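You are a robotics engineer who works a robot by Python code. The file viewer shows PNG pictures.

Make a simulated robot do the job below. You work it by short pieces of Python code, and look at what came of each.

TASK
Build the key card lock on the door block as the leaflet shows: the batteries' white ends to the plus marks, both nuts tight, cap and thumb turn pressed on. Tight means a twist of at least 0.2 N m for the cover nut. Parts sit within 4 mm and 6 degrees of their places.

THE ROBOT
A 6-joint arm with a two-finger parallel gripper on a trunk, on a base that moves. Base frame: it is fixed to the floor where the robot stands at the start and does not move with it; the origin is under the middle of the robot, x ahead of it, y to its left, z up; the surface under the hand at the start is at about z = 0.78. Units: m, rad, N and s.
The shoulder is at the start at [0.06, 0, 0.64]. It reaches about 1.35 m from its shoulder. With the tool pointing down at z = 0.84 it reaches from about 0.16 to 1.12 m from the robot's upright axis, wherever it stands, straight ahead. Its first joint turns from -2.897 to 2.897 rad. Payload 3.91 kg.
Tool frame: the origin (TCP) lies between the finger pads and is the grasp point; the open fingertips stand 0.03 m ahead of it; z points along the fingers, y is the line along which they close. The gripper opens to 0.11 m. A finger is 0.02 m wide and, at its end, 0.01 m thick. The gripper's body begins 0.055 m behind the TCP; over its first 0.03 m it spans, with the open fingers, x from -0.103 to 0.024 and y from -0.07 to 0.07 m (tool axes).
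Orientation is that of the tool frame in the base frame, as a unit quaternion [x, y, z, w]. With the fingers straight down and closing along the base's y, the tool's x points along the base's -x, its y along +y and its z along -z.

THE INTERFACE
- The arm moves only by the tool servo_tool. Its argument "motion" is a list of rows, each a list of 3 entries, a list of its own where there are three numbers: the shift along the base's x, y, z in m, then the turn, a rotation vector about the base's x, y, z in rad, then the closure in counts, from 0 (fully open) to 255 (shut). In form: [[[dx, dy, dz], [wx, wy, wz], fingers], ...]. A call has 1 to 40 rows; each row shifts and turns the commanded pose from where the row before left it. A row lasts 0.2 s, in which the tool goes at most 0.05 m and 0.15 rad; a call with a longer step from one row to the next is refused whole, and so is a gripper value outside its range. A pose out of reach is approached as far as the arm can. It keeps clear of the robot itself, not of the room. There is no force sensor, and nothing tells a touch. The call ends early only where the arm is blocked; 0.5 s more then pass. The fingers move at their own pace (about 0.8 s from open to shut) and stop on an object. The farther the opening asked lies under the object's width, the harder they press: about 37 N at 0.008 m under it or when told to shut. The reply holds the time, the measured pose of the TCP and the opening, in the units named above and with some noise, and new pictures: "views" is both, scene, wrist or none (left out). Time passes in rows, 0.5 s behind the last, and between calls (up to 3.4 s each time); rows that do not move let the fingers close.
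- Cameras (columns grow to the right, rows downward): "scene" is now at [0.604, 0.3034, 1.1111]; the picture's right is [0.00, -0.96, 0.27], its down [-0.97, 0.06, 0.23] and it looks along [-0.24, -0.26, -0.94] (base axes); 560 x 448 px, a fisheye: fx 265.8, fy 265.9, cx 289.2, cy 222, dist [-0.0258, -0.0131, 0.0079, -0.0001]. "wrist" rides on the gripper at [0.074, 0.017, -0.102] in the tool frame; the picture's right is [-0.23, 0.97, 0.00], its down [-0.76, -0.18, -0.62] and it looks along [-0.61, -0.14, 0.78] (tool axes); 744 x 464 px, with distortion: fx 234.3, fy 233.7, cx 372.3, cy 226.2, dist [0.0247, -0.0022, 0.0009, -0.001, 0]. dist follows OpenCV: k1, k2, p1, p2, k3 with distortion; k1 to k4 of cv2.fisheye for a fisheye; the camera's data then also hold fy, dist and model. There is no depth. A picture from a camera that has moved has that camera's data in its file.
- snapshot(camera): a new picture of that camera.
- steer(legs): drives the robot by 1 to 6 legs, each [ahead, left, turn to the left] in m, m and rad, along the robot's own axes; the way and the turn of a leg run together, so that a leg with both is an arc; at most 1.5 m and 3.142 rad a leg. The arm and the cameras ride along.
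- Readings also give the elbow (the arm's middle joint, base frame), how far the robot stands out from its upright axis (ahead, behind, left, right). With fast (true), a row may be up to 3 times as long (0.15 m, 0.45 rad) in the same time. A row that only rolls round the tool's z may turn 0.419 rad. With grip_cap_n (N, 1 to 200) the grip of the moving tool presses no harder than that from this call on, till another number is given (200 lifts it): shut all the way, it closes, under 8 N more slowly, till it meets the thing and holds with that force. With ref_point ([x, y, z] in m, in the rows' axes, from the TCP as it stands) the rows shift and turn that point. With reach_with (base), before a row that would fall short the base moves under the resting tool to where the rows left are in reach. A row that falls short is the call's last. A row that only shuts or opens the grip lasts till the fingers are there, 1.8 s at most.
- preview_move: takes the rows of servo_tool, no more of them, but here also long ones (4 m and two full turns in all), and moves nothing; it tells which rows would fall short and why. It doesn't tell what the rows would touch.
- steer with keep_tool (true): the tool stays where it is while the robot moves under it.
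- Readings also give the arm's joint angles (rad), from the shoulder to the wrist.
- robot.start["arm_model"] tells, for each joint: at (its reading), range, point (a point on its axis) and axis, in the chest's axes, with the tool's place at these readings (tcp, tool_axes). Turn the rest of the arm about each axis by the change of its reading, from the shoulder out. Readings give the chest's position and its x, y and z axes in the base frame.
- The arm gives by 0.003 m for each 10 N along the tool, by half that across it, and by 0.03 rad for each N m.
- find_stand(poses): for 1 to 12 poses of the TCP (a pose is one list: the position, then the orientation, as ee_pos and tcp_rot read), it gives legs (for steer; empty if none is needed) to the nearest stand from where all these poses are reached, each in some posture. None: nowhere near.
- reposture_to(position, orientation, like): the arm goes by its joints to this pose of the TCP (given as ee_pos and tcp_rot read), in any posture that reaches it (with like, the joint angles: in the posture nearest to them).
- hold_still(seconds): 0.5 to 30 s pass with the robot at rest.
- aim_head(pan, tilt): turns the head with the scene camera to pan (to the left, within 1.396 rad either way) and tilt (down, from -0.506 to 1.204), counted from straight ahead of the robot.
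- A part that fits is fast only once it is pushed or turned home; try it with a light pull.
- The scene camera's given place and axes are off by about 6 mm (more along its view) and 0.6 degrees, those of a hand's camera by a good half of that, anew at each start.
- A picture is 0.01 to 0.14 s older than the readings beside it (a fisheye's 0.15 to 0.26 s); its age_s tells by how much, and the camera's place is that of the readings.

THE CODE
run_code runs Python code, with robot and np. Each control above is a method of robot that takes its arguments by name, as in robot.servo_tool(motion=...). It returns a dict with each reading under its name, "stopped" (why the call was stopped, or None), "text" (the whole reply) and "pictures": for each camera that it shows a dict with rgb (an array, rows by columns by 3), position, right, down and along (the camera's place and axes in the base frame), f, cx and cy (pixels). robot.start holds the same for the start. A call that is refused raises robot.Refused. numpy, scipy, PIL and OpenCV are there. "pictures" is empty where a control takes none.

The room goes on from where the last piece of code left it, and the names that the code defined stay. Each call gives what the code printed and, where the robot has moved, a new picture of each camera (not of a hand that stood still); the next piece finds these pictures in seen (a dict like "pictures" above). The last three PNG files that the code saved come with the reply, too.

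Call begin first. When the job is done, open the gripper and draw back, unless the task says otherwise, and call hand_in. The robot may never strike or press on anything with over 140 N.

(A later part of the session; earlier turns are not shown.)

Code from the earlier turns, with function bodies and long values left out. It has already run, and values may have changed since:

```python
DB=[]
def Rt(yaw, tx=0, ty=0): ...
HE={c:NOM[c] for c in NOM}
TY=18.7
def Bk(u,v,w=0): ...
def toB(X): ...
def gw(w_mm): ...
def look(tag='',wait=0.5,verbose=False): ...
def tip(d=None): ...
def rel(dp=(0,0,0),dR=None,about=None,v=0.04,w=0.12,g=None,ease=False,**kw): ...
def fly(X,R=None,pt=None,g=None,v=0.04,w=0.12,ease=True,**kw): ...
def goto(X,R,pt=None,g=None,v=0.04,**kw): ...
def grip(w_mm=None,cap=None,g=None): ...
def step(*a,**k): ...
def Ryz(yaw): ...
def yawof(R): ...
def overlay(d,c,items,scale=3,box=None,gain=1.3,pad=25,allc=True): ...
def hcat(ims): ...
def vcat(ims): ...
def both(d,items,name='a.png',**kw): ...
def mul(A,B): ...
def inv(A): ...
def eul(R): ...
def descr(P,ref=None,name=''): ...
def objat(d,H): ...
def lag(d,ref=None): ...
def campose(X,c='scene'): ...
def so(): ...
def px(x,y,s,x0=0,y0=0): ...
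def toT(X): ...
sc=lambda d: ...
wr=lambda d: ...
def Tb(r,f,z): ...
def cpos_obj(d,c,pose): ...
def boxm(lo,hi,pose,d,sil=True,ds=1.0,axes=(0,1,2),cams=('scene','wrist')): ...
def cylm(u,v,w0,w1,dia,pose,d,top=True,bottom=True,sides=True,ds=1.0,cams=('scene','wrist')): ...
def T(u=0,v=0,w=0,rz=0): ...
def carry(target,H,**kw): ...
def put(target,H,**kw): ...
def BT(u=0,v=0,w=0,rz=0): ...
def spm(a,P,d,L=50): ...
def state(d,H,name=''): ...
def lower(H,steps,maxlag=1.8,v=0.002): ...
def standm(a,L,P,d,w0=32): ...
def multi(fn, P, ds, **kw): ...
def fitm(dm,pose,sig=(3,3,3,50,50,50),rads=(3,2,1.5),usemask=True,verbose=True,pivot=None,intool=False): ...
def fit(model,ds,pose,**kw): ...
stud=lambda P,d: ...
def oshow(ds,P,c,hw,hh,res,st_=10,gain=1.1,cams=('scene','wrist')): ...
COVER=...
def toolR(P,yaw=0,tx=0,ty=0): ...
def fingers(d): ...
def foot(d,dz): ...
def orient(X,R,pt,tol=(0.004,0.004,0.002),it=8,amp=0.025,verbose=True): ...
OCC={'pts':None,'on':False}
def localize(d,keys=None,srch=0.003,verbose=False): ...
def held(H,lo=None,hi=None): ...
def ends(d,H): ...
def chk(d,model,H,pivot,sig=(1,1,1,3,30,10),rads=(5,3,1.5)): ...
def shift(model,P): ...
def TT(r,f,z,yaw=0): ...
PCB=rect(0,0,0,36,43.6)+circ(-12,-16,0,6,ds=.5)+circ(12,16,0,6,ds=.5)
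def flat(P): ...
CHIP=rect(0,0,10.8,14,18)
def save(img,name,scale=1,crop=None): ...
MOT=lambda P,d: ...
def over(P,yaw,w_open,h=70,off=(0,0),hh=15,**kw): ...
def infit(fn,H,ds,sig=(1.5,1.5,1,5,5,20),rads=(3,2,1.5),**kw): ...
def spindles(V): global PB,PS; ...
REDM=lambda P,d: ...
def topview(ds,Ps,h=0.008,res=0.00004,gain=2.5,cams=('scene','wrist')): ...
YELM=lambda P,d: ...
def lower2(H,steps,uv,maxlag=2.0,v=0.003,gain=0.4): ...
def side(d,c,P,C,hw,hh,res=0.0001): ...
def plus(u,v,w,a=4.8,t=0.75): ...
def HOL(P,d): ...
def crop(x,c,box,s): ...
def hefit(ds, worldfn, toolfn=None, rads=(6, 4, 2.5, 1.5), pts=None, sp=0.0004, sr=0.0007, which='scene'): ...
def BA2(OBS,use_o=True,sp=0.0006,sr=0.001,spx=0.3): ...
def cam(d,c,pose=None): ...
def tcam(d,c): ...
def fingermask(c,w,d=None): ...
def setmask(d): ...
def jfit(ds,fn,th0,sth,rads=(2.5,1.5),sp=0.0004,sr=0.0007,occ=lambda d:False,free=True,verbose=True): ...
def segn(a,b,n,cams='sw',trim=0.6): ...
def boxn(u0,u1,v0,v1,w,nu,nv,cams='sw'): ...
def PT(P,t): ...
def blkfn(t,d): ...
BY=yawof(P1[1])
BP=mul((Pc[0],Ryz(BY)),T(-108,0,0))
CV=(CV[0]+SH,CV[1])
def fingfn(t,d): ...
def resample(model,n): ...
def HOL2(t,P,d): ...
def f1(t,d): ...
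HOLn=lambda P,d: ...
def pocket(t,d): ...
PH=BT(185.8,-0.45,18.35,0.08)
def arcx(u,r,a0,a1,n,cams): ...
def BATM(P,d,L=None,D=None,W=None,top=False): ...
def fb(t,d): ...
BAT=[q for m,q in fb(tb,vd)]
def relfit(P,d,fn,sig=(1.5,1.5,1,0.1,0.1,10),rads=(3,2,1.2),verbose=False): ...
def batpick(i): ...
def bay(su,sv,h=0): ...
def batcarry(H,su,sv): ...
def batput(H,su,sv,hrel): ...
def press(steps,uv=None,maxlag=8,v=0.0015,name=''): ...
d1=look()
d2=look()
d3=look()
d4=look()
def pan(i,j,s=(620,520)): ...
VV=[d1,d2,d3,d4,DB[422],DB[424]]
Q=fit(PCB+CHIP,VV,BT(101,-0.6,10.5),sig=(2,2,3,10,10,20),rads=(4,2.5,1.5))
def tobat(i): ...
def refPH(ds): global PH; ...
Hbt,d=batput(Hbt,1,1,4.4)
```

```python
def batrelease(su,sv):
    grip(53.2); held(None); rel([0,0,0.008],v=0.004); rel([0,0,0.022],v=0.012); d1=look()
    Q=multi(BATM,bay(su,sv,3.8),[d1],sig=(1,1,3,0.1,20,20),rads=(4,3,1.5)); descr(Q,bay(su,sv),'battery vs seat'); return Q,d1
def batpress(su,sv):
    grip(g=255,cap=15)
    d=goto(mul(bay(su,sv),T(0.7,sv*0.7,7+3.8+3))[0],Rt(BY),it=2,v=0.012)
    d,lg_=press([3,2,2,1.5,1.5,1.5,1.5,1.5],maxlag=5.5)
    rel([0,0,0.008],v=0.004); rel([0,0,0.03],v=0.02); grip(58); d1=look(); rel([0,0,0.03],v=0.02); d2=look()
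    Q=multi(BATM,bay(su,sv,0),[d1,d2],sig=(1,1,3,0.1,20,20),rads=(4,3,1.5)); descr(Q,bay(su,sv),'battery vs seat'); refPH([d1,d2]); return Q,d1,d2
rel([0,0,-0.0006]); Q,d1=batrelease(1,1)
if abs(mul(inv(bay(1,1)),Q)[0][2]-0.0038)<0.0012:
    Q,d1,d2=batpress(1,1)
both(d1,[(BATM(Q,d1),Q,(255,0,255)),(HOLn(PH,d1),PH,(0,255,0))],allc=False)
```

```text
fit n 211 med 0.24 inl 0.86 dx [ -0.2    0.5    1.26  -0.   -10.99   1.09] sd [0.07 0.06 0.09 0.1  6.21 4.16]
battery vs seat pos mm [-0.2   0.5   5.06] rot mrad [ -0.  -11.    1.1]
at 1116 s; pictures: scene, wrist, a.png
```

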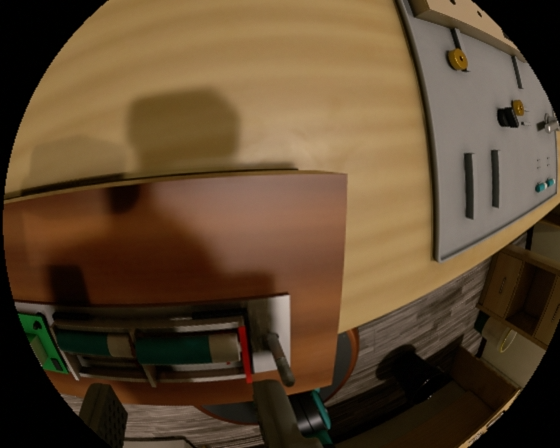

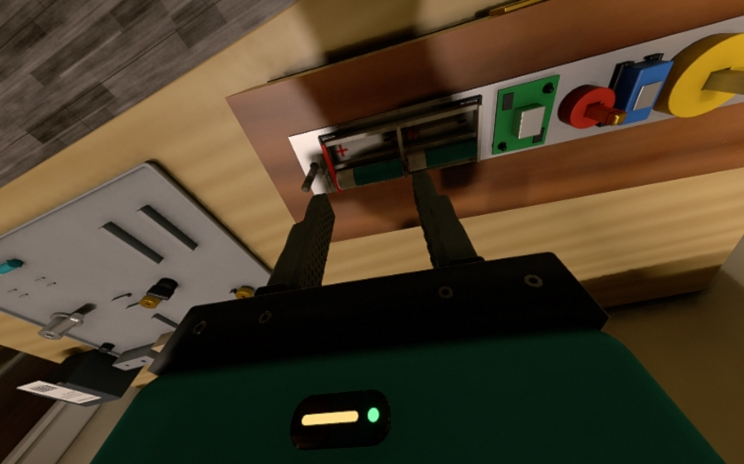

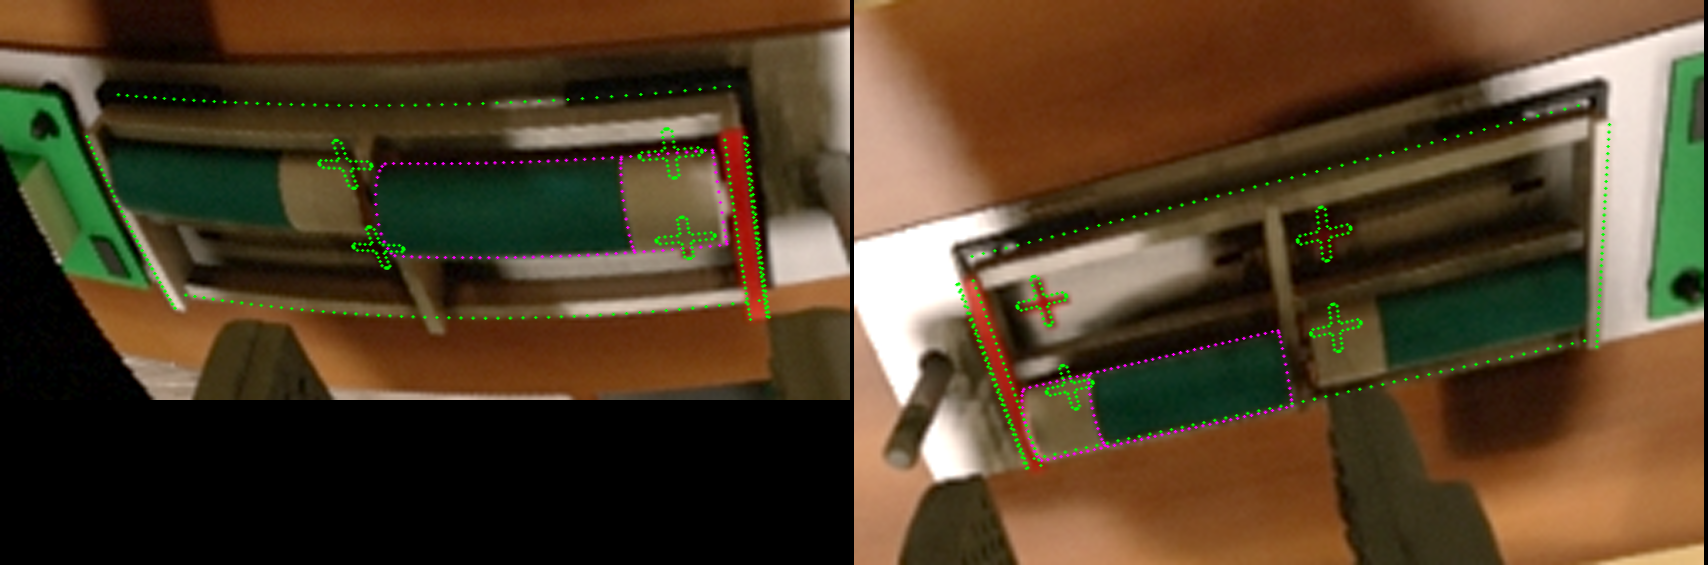

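```python
def batpress(su,sv):
    grip(g=255,cap=15)
    d=goto(mul(bay(su,sv),T(0.7,sv*0.7,7+5+3))[0],Rt(BY),it=2,v=0.012)
    d,lg_=press([3,2,2,1.5,1.5,1.5,1.5,1.5,1.5],maxlag=5.5)
    rel([0,0,0.008],v=0.004); rel([0,0,0.03],v=0.02); grip(58); d1=look(); rel([0,0,0.03],v=0.02); d2=look()
    Q=multi(BATM,bay(su,sv,0),[d1,d2],sig=(1,1,3,0.1,20,20),rads=(4,3,1.5)); descr(Q,bay(su,sv),'battery vs seat'); refPH([d1,d2]); return Q,d1,d2
Q,d1,d2=batpress(1,1)
both(d1,[(BATM(Q,d1),Q,(255,0,255)),(HOLn(PH,d1),PH,(0,255,0))],allc=False)
```

```text
it 2 err mm [ 0.67 -0.21 -0.13] mrad [ 2.8 -2.3  5. ] cmd-meas [ 0.9 -0.8  1.5] nloc -1 w 0.0
 tip [213.18   9.91  27.  ] lag [1.3 0.8 0.7] [-2. -2. -5.]
 tip [213.07   8.9   26.4 ] lag [ 1.4  1.8 -0.7] [-3. -2. -5.]
 tip [212.96   9.91  25.04] lag [ 1.5  0.8 -1.3] [-2. -3. -5.]
 tip [212.89  10.1   23.06] lag [ 1.6  0.6 -0.8] [-3. -3. -5.]
 tip [212.74  10.31  22.18] lag [ 1.7  0.4 -1.5] [-4. -2. -5.]
 tip [212.81  11.52  21.1 ] lag [ 1.7 -0.8 -1.9] [-5. -4. -5.]
 tip [212.82  11.43  21.03] lag [ 1.6 -0.7 -3.3] [-7. -4. -5.]
 tip [212.85  11.38  20.92] lag [ 1.6 -0.6 -4.7] [-7. -5. -5.]
fit n 444 med 0.34 inl 0.79 dx [-0.39 -0.32  0.31  0.    5.57  0.11] sd [0.05 0.04 0.07 0.1  5.27 3.33]
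battery vs seat pos mm [-0.39 -0.32  0.31] rot mrad [0.  5.6 0.1]
fit n 1164 med 0.28 inl 0.84 dx [-0.36 -0.02  0.07 -0.    0.01  3.26] sd [0.02 0.04 0.04 0.1  0.1  0.96]
holder pos mm [186.05  -0.17  18.49] rot mrad [-0.  -0.  -0.8]
at 1137 s; pictures: scene, wrist, a.png
```

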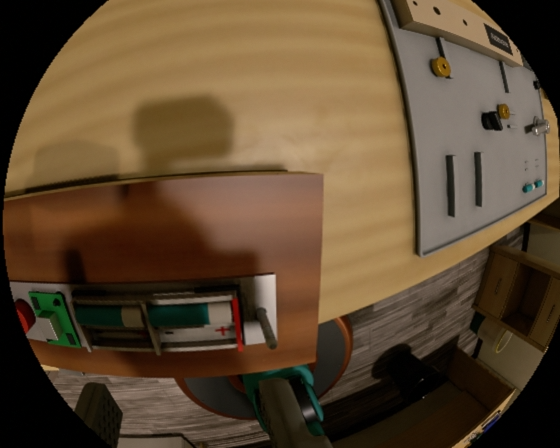

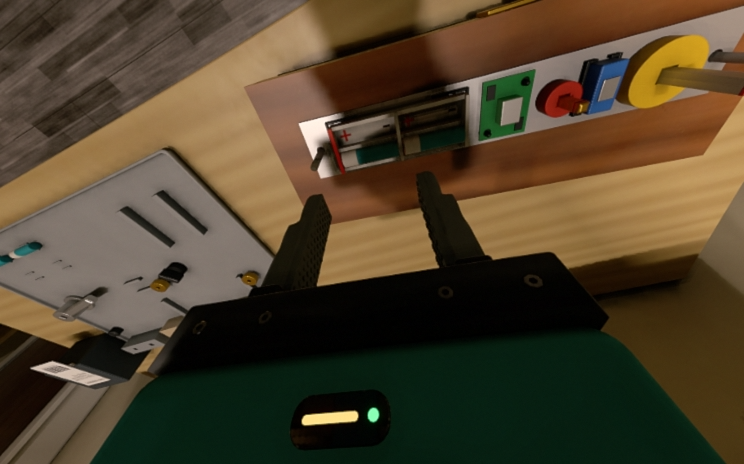

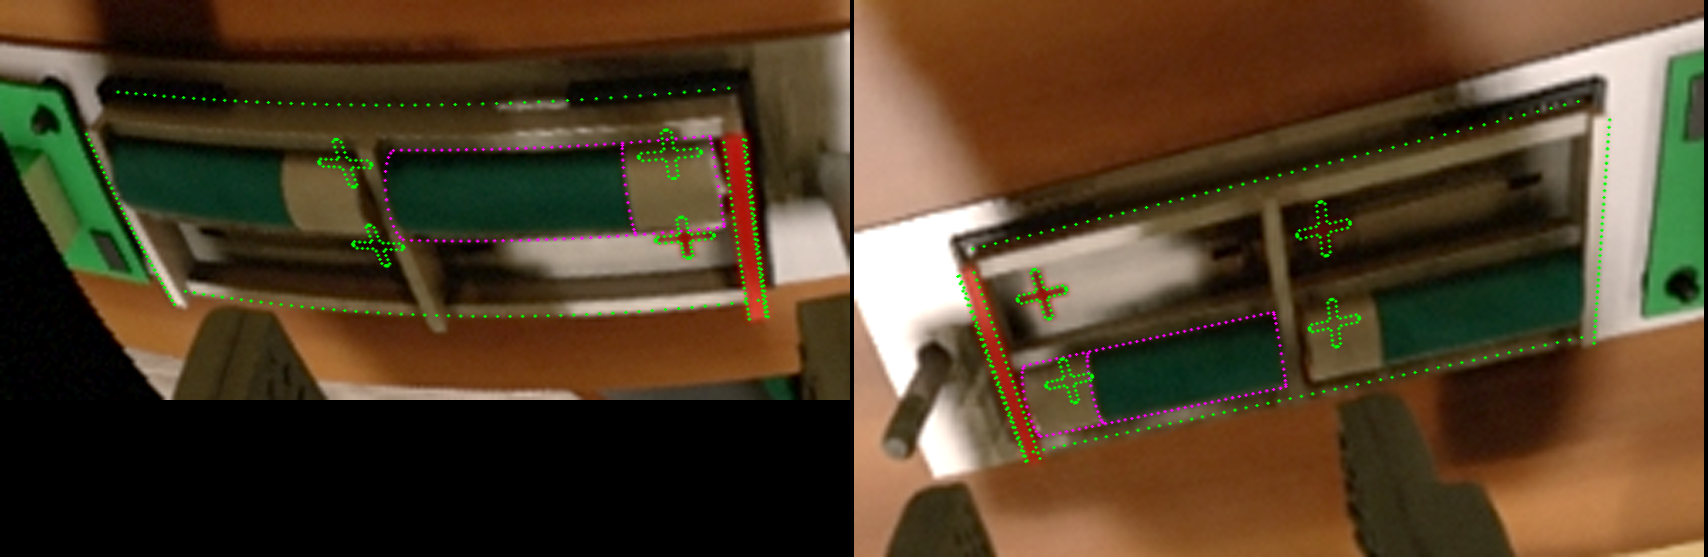

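```python
Hbt,d=tobat(2)
Hbt,d=batcarry(Hbt,-1,-1); state(d,Hbt)
Hbt,d=batput(Hbt,-1,-1,4.4)
both(d,[(BATM(objat(d,Hbt),d),objat(d,Hbt),(255,0,255)),(HOLn(PH,d),PH,(0,255,0))],allc=False)
```

```text
it 1 err mm [-0.23 -0.25 -0.49] mrad [ 7.1  0.9 -1.2] cmd-meas [ 0.4 -0.6  2. ] nloc 0 w 0.0584
seen pos mm [ 0.31 -0.35  0.18] rot mrad [-0.  -0.  -4.9]
it 4 err mm [ 0.28 -0.15  0.39] mrad [ 8.   0.3 -0.3] cmd-meas [ 1.2 -1.9  0.5] nloc 0 w 0.0584
tip in battery frame [0.62 0.17 3.31]
w 0.0492
fit n 177 med 0.14 inl 0.98 dx [ 0.01 -0.33 -0.32 -0.    6.01 10.6 ] sd [0.08 0.05 0.06 0.1  4.   3.49]
in-hand change pos mm [ 0.01 -0.33 -0.32] rot mrad [-0.   6.  10.6]
H [0.49 0.45 3.54] 0.0492
it 1 err mm [-0.2   0.81 -0.73] mrad [1.1 1.2 2.5] cmd-meas [ 0.4 -2.4  0.7] nloc -1 w 0.0492
fit n 173 med 0.34 inl 0.85 dx [-0.1   0.08  0.36  0.   13.72 -3.27] sd [0.09 0.07 0.07 0.1  4.85 4.38]
in-hand change pos mm [-0.1   0.08  0.36] rot mrad [ 0.  13.7 -3.3]
H [0.41 0.55 3.17] 0.0492
 obj [157.66  -9.14  28.06] rot [-1.1 15.  -1.5] lag [2.4 0.1 0.7] [ 1.  -1.3 -2.5] w 0.0492
it 5 err mm [-0.06 -0.17 -0.74] mrad [0.1 0.3 2.2] cmd-meas [ 0.3 -1.4  1.8] nloc -1 w 0.0492
 obj [158.75  -9.24  26.69] rot [-0.3  0.2  1.4] lag [1.5 0.1 1.8] [ 0.3 -0.2 -2.2] w 0.0492
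 obj [158.59  -9.28  25.15] rot [-0.4  0.3  1.4] lag [1.6 0.1 1.7] [ 0.4 -0.3 -2.3] w 0.0492
 obj [158.35  -9.35  23.61] rot [-0.3  0.2  1.4] lag [1.8 0.3 1.7] [ 0.2 -0.2 -2.2] w 0.0492
 obj [157.95  -8.4   22.12] rot [-0.2  0.1  1.4] lag [ 2.3 -0.6  1.6] [ 0.2 -0.1 -2.2] w 0.0492
 obj [158.38  -9.38  20.26] rot [-0.2  0.2  1.5] lag [2.1 0.1 1.9] [ 0.2 -0.2 -2.3] w 0.0492
 obj [158.74  -9.41  19.88] rot [-0.4  1.   1.6] lag [1.9 0.2 0.7] [ 0.3 -1.  -2.4] w 0.0492
fit n 148 med 0.21 inl 0.97 dx [ 0.06  0.42 -0.44 -0.    0.43 -6.24] sd [0.09 0.09 0.08 0.1  5.63 5.63]
in-hand change pos mm [ 0.06  0.42 -0.44] rot mrad [-0.   0.4 -6.2]
above seat [0.21 0.16 5.02] tip [159.3  -9.   23.1]
at 1185 s; pictures: scene, wrist, a.png
```

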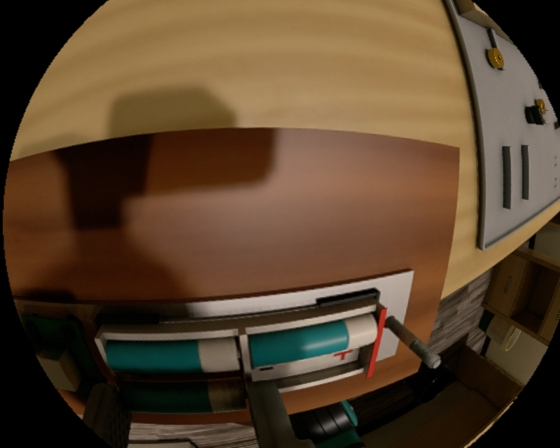

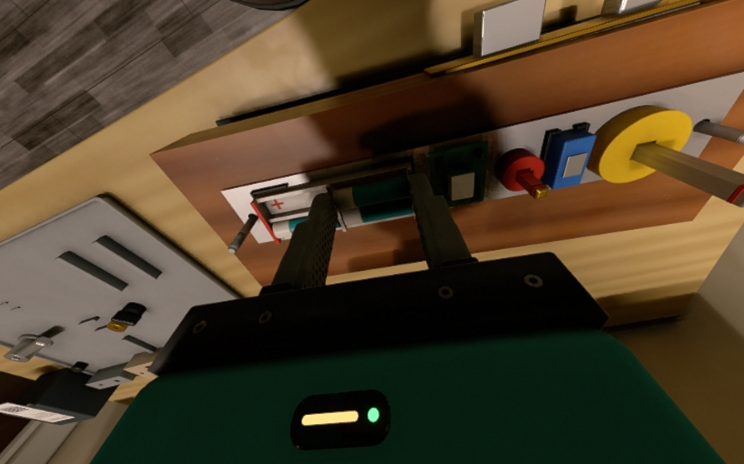

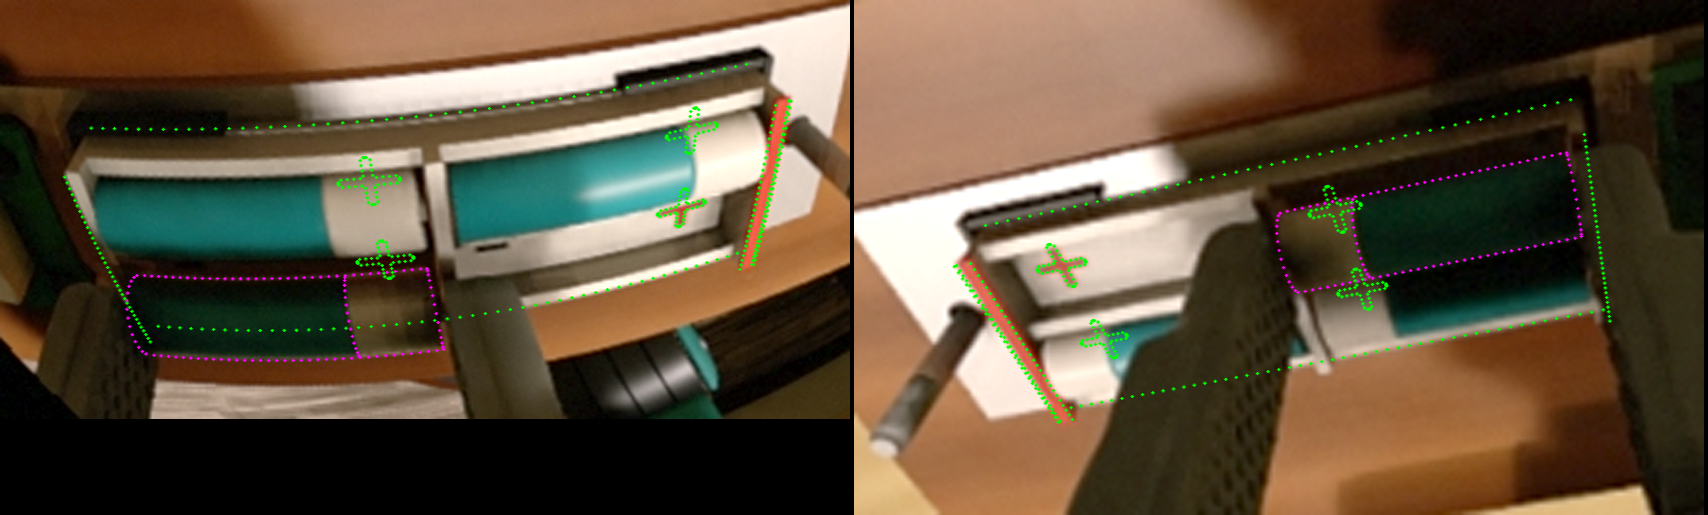

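```python
Q,d1=batrelease(-1,-1)
e=mul(inv(bay(-1,-1)),Q)[0]*1000
if abs(e[2]-4.8)<1.5 and np.abs(e[:2]).max()<1.5:
    Q,d1,d2=batpress(-1,-1)
both(d1,[(BATM(Q,d1),Q,(255,0,255)),(HOLn(PH,d1),PH,(0,255,0))],allc=False)
```

```text
fit n 223 med 0.26 inl 0.8 dx [ 0.16  0.58  1.29  0.   13.34  4.47] sd [0.07 0.06 0.1  0.1  5.74 4.06]
battery vs seat pos mm [0.16 0.58 5.09] rot mrad [ 0.  13.3  4.5]
it 2 err mm [ 0.06  0.86 -0.81] mrad [ 2.9 -0.6  2. ] cmd-meas [-0.1 -2.   2. ] nloc -1 w 0.0003
 tip [158.37  -9.72  26.73] lag [ 2.1 -0.4  0.9] [-1. -2. -2.]
 tip [158.78  -9.95  25.95] lag [ 1.7 -0.2 -0.4] [-2. -4. -2.]
 tip [158.82  -9.88  24.  ] lag [ 1.6 -0.2 -0.4] [-2. -2. -2.]
 tip [159.06  -9.71  22.1 ] lag [ 1.4 -0.4 -0. ] [-3. -4. -2.]
 tip [159.16  -9.41  21.4 ] lag [ 1.3 -0.7 -0.8] [-3. -4. -2.]
 tip [159.16  -9.11  21.16] lag [ 1.3 -1.  -2.1] [-3. -4. -2.]
 tip [159.08 -10.65  20.81] lag [ 1.4  0.5 -3.2] [-5. -3. -2.]
 tip [159.17 -10.78  20.8 ] lag [ 1.3  0.7 -4.7] [-3. -4. -2.]
fit n 416 med 0.3 inl 0.76 dx [ 0.57  0.21  0.07  0.   -2.7  -4.28] sd [0.06 0.04 0.08 0.1  5.55 3.09]
battery vs seat pos mm [0.57 0.21 0.07] rot mrad [ 0.  -2.7 -4.3]
fit n 1230 med 0.31 inl 0.85 dx [ 0.41  0.62  0.12 -0.01 -0.01  1.94] sd [0.03 0.03 0.04 0.1  0.1  0.94]
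holder pos mm [186.46   0.45  18.61] rot mrad [-0.  -0.   1.1]
at 1209 s; pictures: scene, wrist, a.png
```

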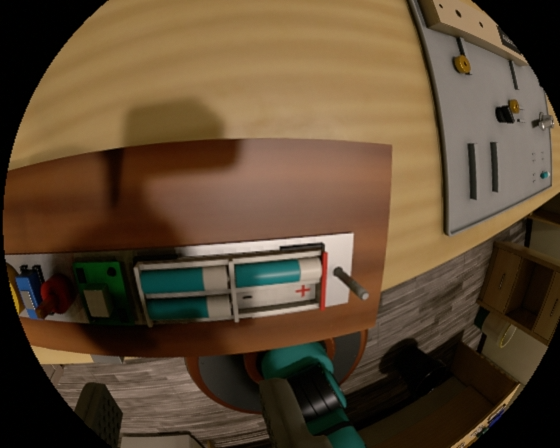

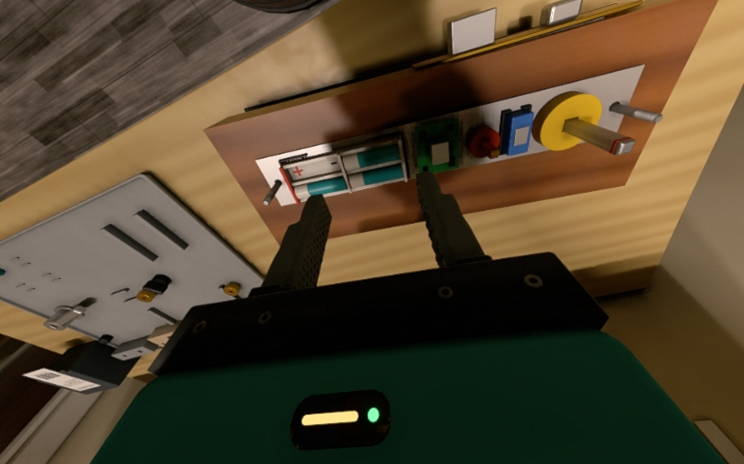

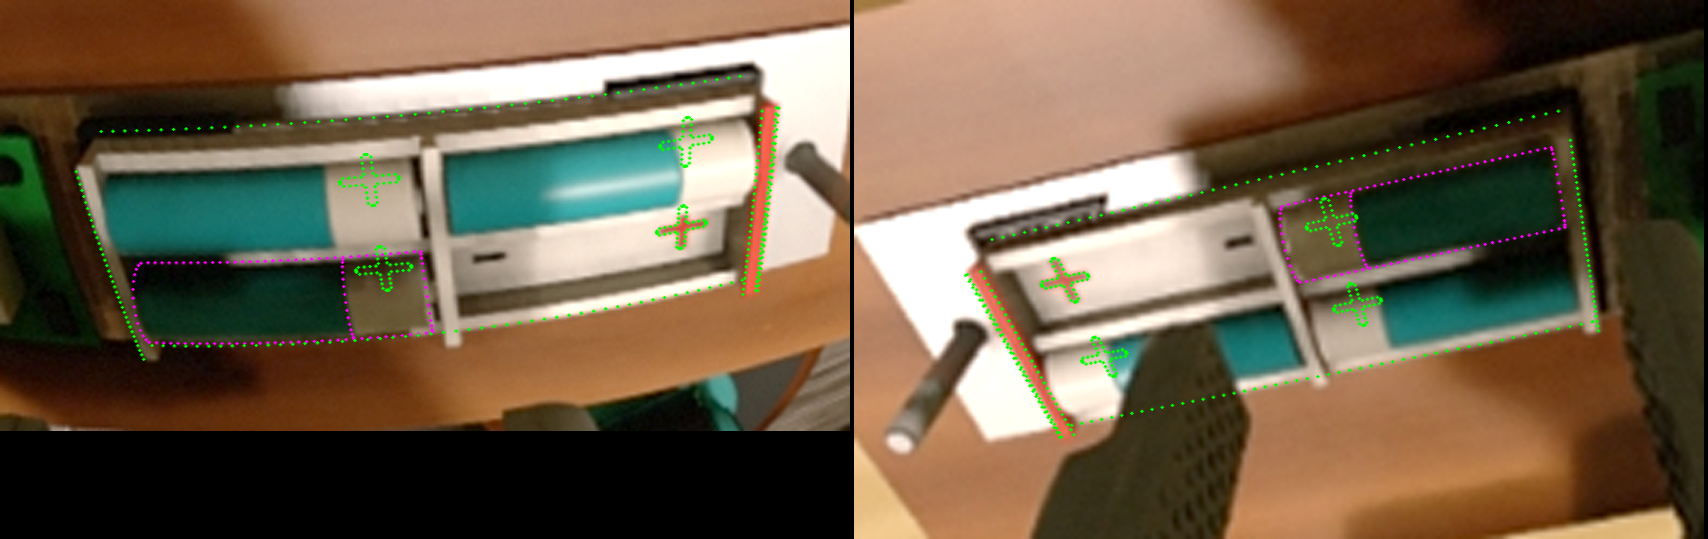

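```python
Hbt,d=tobat(3)
Hbt,d=batcarry(Hbt,1,-1); state(d,Hbt)
Hbt,d=batput(Hbt,1,-1,4.7)
both(d,[(BATM(objat(d,Hbt),d),objat(d,Hbt),(255,0,255)),(HOLn(PH,d),PH,(0,255,0))],allc=False)
```

```text
it 1 err mm [ 0.08 -0.76 -0.89] mrad [ 8.8  1.2 -1.7] cmd-meas [-0.1  0.2  2.3] nloc 0 w 0.0581
seen pos mm [0.51 0.05 0.16] rot mrad [-0. -0. -1.]
it 3 err mm [ 0.09  0.47 -0.22] mrad [ 8.8  0.9 -1.7] cmd-meas [ 0.8 -1.6  1.7] nloc 0 w 0.0581
tip in battery frame [0.33 0.46 2.6 ]
w 0.0491
fit n 171 med 0.14 inl 0.98 dx [-0.03 -0.36 -0.31 -0.    6.7  10.91] sd [0.08 0.05 0.06 0.1  3.97 3.48]
in-hand change pos mm [-0.03 -0.36 -0.31] rot mrad [-0.   6.7 10.9]
H [1.04 0.45 2.69] 0.0491
it 1 err mm [ 0.68 -0.02 -1.09] mrad [ 2.  -3.5  5.2] cmd-meas [-0.2 -1.   1.8] nloc -1 w 0.0491
fit n 157 med 0.27 inl 0.89 dx [-0.12  0.03  0.54  0.   26.66  2.12] sd [0.1  0.07 0.08 0.1  5.12 4.65]
in-hand change pos mm [-0.12  0.03  0.54] rot mrad [ 0.  26.7  2.1]
H [1.01 0.57 2.15] 0.0491
 obj [212.53  -7.82  28.  ] rot [ 3.6 28.1  8.5] lag [ 1.  -0.5  1.8] [-3.7 -1.5 -5.2] w 0.0491
it 3 err mm [ 0.47 -0.12 -0.46] mrad [ 7.9 -3.1 -2.4] cmd-meas [-0.5 -1.2  1. ] nloc -1 w 0.0491
 obj [212.72  -8.08  27.08] rot [ 4.3  7.3 -1.3] lag [ 1.3 -0.8  1. ] [-4.3 -7.4  2.4] w 0.0491
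 obj [212.4   -8.23  25.5 ] rot [ 3.8  7.1 -1.3] lag [ 1.6 -0.8  1. ] [-3.9 -7.2  2.4] w 0.0491
 obj [212.1   -9.29  23.31] rot [ 3.9  7.  -1.3] lag [1.9 0.1 1.6] [-3.9 -7.1  2.4] w 0.0491
 obj [212.63  -9.35  21.09] rot [ 4.   7.4 -1.2] lag [1.6 0.5 2.3] [-4.  -7.4  2.3] w 0.0491
 obj [212.53  -8.48  20.48] rot [ 3.7  7.  -1. ] lag [ 1.6 -0.1  1.3] [-3.7 -7.   2.2] w 0.0491
 obj [212.45  -8.56  19.72] rot [ 3.9  7.1 -1.3] lag [1.7 0.  0.5] [-3.9 -7.1  2.4] w 0.0491
fit n 154 med 0.22 inl 0.97 dx [ 0.11  0.52 -0.58 -0.   -4.54 -2.68] sd [0.09 0.08 0.08 0.1  5.4  5.25]
in-hand change pos mm [ 0.11  0.52 -0.58] rot mrad [-0.  -4.5 -2.7]
above seat [0.03 0.48 4.6 ] tip [213.   -7.6  21.9]
at 1255 s; pictures: scene, wrist, a.png
```

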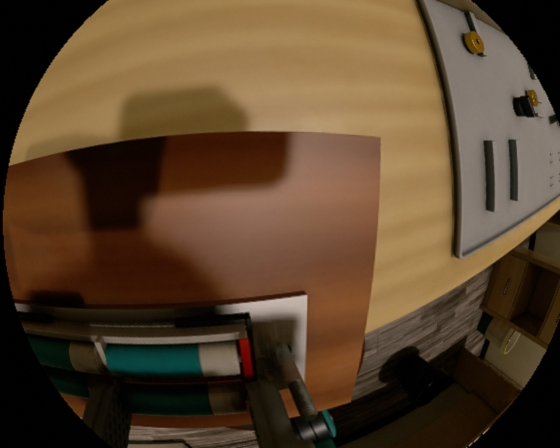

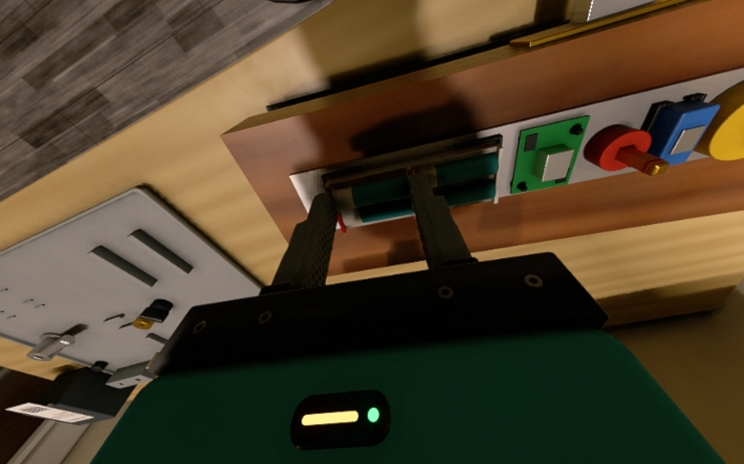

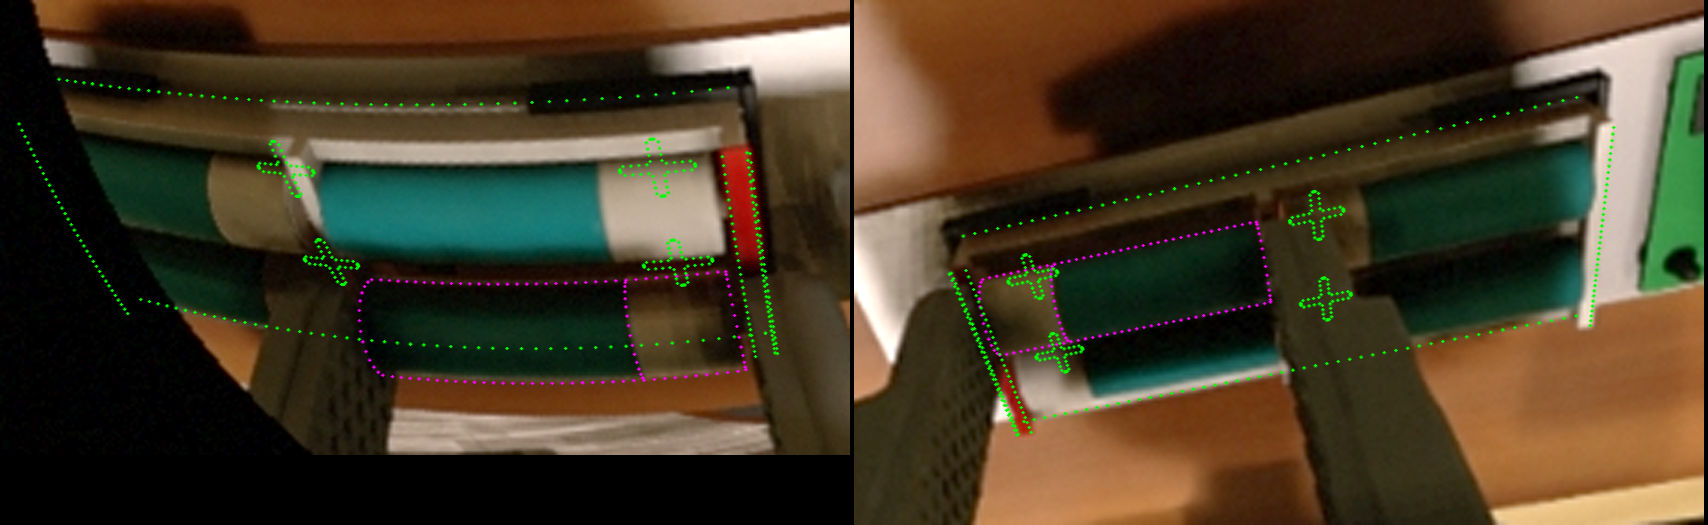

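```python
Q,d1=batrelease(1,-1)
e=mul(inv(bay(1,-1)),Q)[0]*1000
if abs(e[2]-4.8)<1.5 and np.abs(e[:2]).max()<1.5:
    Q,d1,d2=batpress(1,-1)
    fly(Bk(170,-75,100),Rt(BY)); d3=look(); QQ=[]
    for su in(-1,1):
        for sv in(-1,1):
            Q=multi(BATM,bay(su,sv,0),[d1,d2,d3],sig=(1,1,3,0.1,20,20),rads=(3,2,1.2),verbose=False); descr(Q,bay(su,sv),'battery %d %d'%(su,sv)); QQ.append(Q)
    both(d3,[(BATM(Q,d3),Q,(255,0,255)) for Q in QQ],allc=False)
```

```text
fit n 223 med 0.24 inl 0.85 dx [0.36 0.12 1.27 0.   7.65 2.69] sd [0.07 0.06 0.09 0.1  5.37 3.85]
battery vs seat pos mm [0.36 0.12 5.07] rot mrad [0.  7.7 2.7]
it 2 err mm [-0.58 -0.18 -0.4 ] mrad [4.8 0.3 7.2] cmd-meas [ 0.2 -1.8  1.5] nloc -1 w 0.0001
 tip [213.14  -9.93  26.6 ] lag [2.1 0.  1. ] [-0. -4. -7.]
 tip [213.44 -10.16  25.52] lag [1.8 0.3 0.1] [-0. -6. -7.]
 tip [213.71 -10.65  24.94] lag [ 1.6  0.7 -1.4] [ 0. -7. -7.]
 tip [213.62 -10.81  23.05] lag [ 1.7  0.9 -1. ] [ 0. -5. -7.]
 tip [213.62  -9.81  21.34] lag [ 1.6 -0.1 -0.8] [-1. -4. -7.]
 tip [213.51  -9.89  21.13] lag [ 1.8 -0.  -2. ] [-2. -2. -7.]
 tip [213.57  -9.94  21.04] lag [ 1.7  0.  -3.4] [-2. -3. -7.]
 tip [213.5  -10.02  20.93] lag [ 1.8  0.1 -4.8] [-2. -2. -7.]
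fit n 409 med 0.29 inl 0.81 dx [ 0.26 -0.3   0.04  0.   -4.65 -9.82] sd [0.06 0.04 0.08 0.1  5.52 3.28]
battery vs seat pos mm [ 0.26 -0.3   0.04] rot mrad [ 0.  -4.6 -9.8]
fit n 1055 med 0.34 inl 0.8 dx [ 0.24  0.07 -0.05 -0.    0.    3.71] sd [0.03 0.04 0.05 0.1  0.1  1.11]
holder pos mm [186.71   0.52  18.56] rot mrad [-0.  -0.   4.8]
battery -1 -1 pos mm [-0.15 -0.04  0.18] rot mrad [ 0.  24.7 13.8]
battery -1 1 pos mm [0.28 0.5  0.79] rot mrad [  0.   22.6 -11.2]
battery 1 -1 pos mm [-0.13 -0.49  0.18] rot mrad [ -0.   -3.3 -15.1]
battery 1 1 pos mm [ 0.1  -0.1  -0.09] rot mrad [ 0.  -8.  -6.9]
at 1282 s; pictures: scene, wrist, a.png
```

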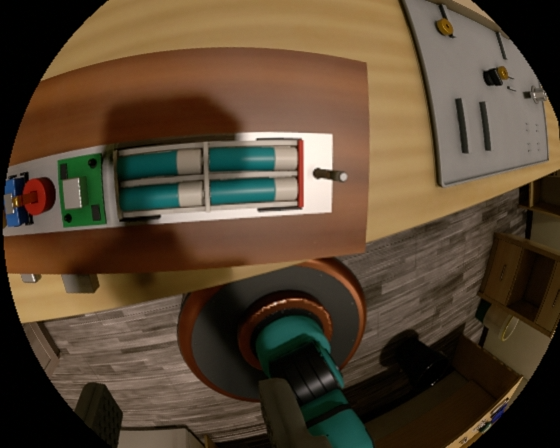

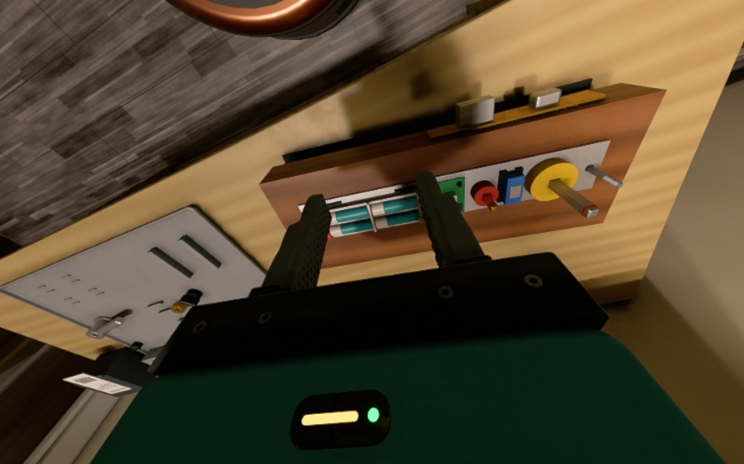

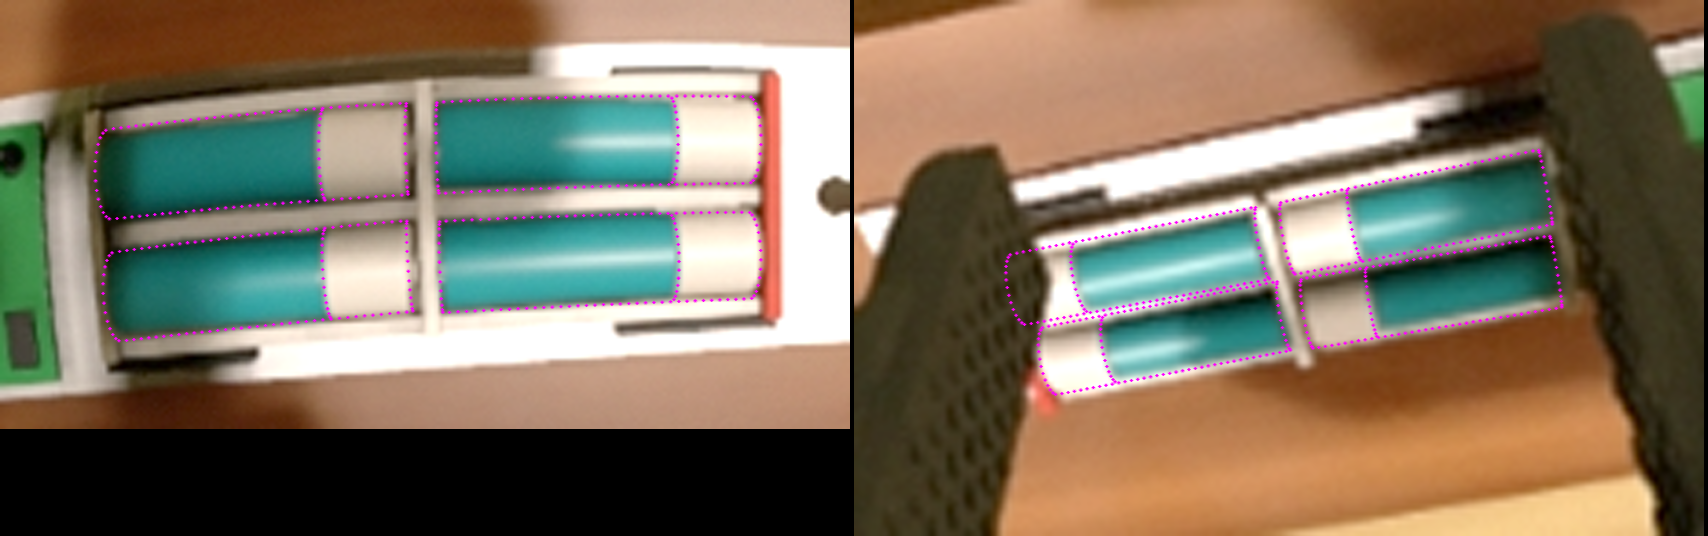

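```python
print([((m['P'].mean(0)*1000).round(1).tolist(),(np.ptp(m['P'],axis=0)*1000).round(1).tolist()) for m in COVER])
V7=[d3]
for u,v,w,y in ((255,-40,70,0),(255,30,70,0),(30,-70,95,0),(-30,-40,95,0),(0,40,95,0)):
    fly(Bk(toB(tip())[0],toB(tip())[1],100)); fly(Bk(u,v,100),Rt(BY+y)); fly(Bk(u,v,w)); V7.append(look())
```

```text
[([107.8, -30.0, 0.0], [322.4, 0.0, 0.0]), ([269.6, 0.0, 0.0], [0.0, 58.8, 0.0]), ([107.8, 30.0, 0.0], [322.4, 0.0, 0.0]), ([-54.0, -0.0, 0.0], [0.0, 58.8, 0.0]), ([-40.0, -0.0, 0.0], [7.2, 7.2, 0.0]), ([0.0, -0.0, 0.0], [13.2, 13.2, 0.0]), ([64.0, 0.0, 0.0], [10.6, 10.6, 0.0]), ([255.6, -0.0, 0.0], [7.2, 7.2, 0.0]), ([175.0, -19.8, 0.2], [93.4, 0.0, 0.0]), ([222.3, 0.0, 0.2], [0.0, 38.4, 0.0]), ([175.0, 19.8, 0.2], [93.4, 0.0, 0.0]), ([127.7, -0.0, 0.2], [0.0, 38.4, 0.0])]
at 1305 s; pictures: scene, wrist
```

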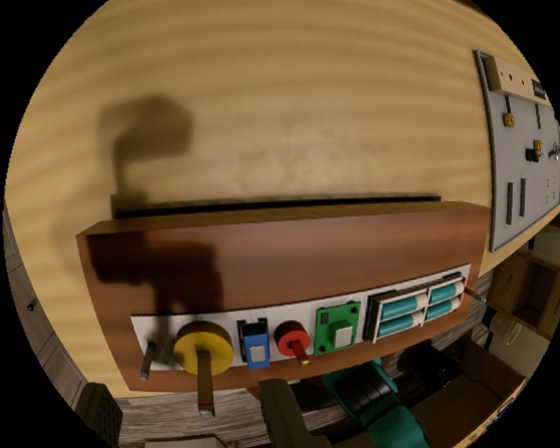

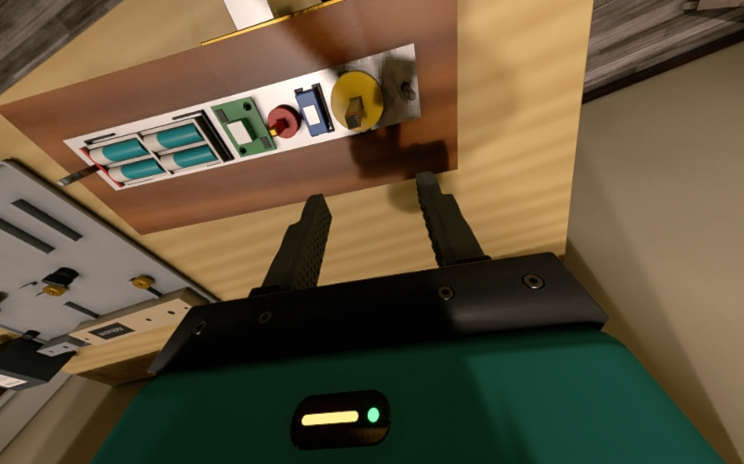

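```python
def STUD(P,d,dia=6,h=37,dt=4.5,ht=41):
    m=[]
    for c in HE:
        e=cpos_obj(d,c,P); L=np.hypot(e[0],e[1]); a=np.arctan2(e[1],e[0]); hh=np.arccos(min(1,3/L))
        if L>25:
            for s in(-1,1):
                x,y=dia/2*np.cos(a+s*hh),dia/2*np.sin(a+s*hh); m+=segn((x,y,8),(x,y,35),24,c[0])
        an=np.linspace(0,2*np.pi,16,endpoint=False); m+=[dict(P=np.c_[dt/2*np.cos(an),dt/2*np.sin(an),np.full(16,ht)]/1000,T=np.c_[-np.sin(an),np.cos(an),0*an],cams=c[0])]
    return m
SL=BT(-39.8,0.1,0); SR=BT(255.7,0.2,0)
tL=jfit(V7[3:]+[d4],lambda t,d:[(STUD(SL,d,t[2],37,t[3],t[4]),mul(SL,T(t[0],t[1])))],[0,0,6,4.5,41],[1,1,.5,1,1],free=False,rads=(3,2,1.2))
tR=jfit(V7[:3]+[d1,d2],lambda t,d:[(STUD(SR,d,t[2],37,t[3],t[4]),mul(SR,T(t[0],t[1])))],[0,0,6,4.5,41],[1,1,.5,1,1],free=False,rads=(3,2,1.2))
SL=mul(SL,T(*tL[:2])); SR=mul(SR,T(*tR[:2])); descr(SL,BP,'L'); descr(SR,BP,'R')
PS=BT(0.6,-0.25,-29); PB=BT(64.3,0.3,-30.5); spindles(V7[3:]+[d4])
save(vcat([hcat([overlay(x,c,[(STUD(SR,x,tR[2],37,tR[3],tR[4]),SR,(255,0,255))],scale=7,allc=False,pad=15) for x,c in((V7[1],'scene'),(V7[2],'scene'),(V7[1],'wrist'),(V7[2],'wrist'))]),
 hcat([overlay(x,c,[(STUD(SL,x,tL[2],37,tL[3],tL[4]),SL,(255,0,255)),(standm(3.9,99,PS,x,50),PS,(0,255,0)),(standm(2.9,70,PB,x,48),PB,(0,255,0))],scale=3.5,allc=False,pad=15) for x,c in((V7[4],'scene'),(V7[5],'wrist'))])]),'a.png')
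```

```text
n 435 med 0.154 inl 0.9 
 th [-0.08 -0.12  5.82  3.82 41.3 ] 
 sd [0.04 0.03 0.05 0.1  0.11]
n 502 med 0.193 inl 0.95 
 th [-0.04 -0.2   5.75  3.86 41.39] 
 sd [0.03 0.04 0.05 0.1  0.1 ]
L pos mm [-39.88  -0.02   0.  ] rot mrad [0. 0. 0.]
R pos mm [255.66  -0.     0.  ] rot mrad [0. 0. 0.]
fit n 1181 med 0.17 inl 0.89 dx [ 0.4   0.05 -0.02  2.16  0.16 -2.24] sd [0.09 0.14 0.06 1.65 1.13 6.4 ]
steel pos mm [  1.    -0.2  -29.02] rot mrad [ 2.2  0.2 -2.2]
  top pos mm [ 1.02 -0.41 69.97] rot mrad [ 2.2  0.2 -2.2]
fit n 647 med 0.28 inl 0.8 dx [  0.99  -0.32  -0.03 -11.54  -9.02  42.54] sd [ 0.29  0.3   0.11  4.61  4.52 16.83]
brass pos mm [ 65.29  -0.02 -30.53] rot mrad [-11.5  -9.   42.5]
  top pos mm [64.64  0.77 39.46] rot mrad [-11.5  -9.   42.5]
at 1305 s; pictures: a.png
```

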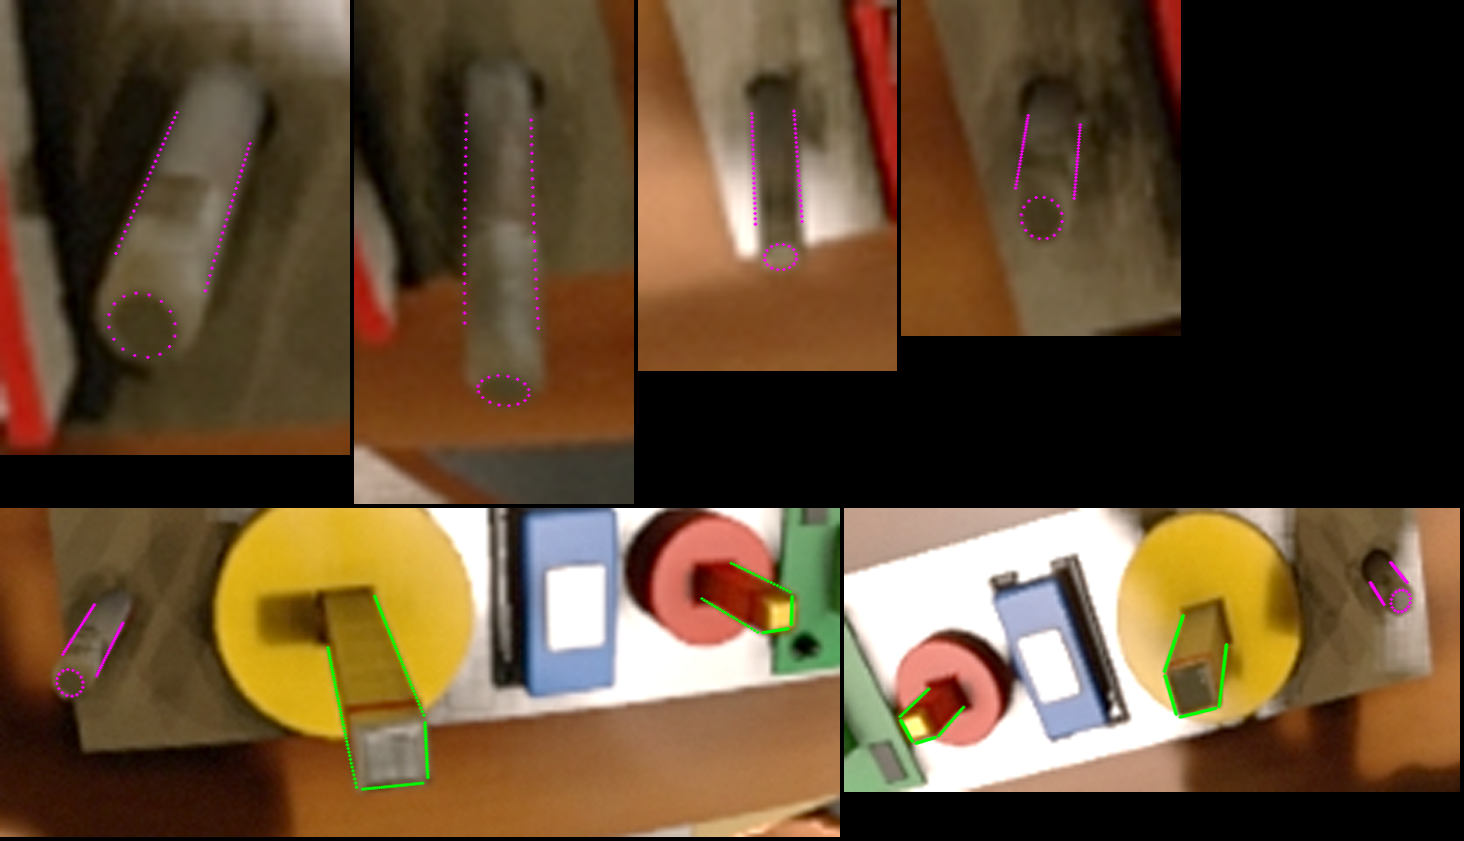

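```python
fly(Bk(60,40,125),g=gw(74)); 
RC=Rt(TY-90)
fly(Tb(0.30,0.62,0.985),RC); V8=[look()]
for r_,f_,z_ in ((0.22,0.69,0.90),(0.31,0.70,0.87),(0.44,0.70,0.87),(0.398,0.71,0.85)):
    fly(Tb(r_,f_,z_),RC); V8.append(look())
print([x['nloc'] for x in V8])
CV=fit(COVER,V8,CV,sig=(3,3,2,5,5,10),rads=(4,2.5,1.5)); print(toT(CV[0]),yawof(CV[1]),eul(CV[1]*Ryz(yawof(CV[1])).inv()))
save(vcat([hcat([overlay(x,c,[(COVER,CV,(255,0,255))],scale=1.6,allc=False,box=(0,0,560,448) if c=='scene' else (100,0,700,448)) for c in HE]) for x in (V8[1],V8[4])]),'a.png')
```

```text
[11, 4, 5, 5, 3]
fit n 3480 med 0.15 inl 0.98 dx [-0.14  0.28 -0.45  6.27 -1.29 -1.07] sd [0.02 0.03 0.04 0.93 0.41 0.25]
[0.2907 0.7701 0.8142] 18.589592624725192 [ 1.2 -1.5  0. ]
at 1322 s; pictures: scene, wrist, a.png
```

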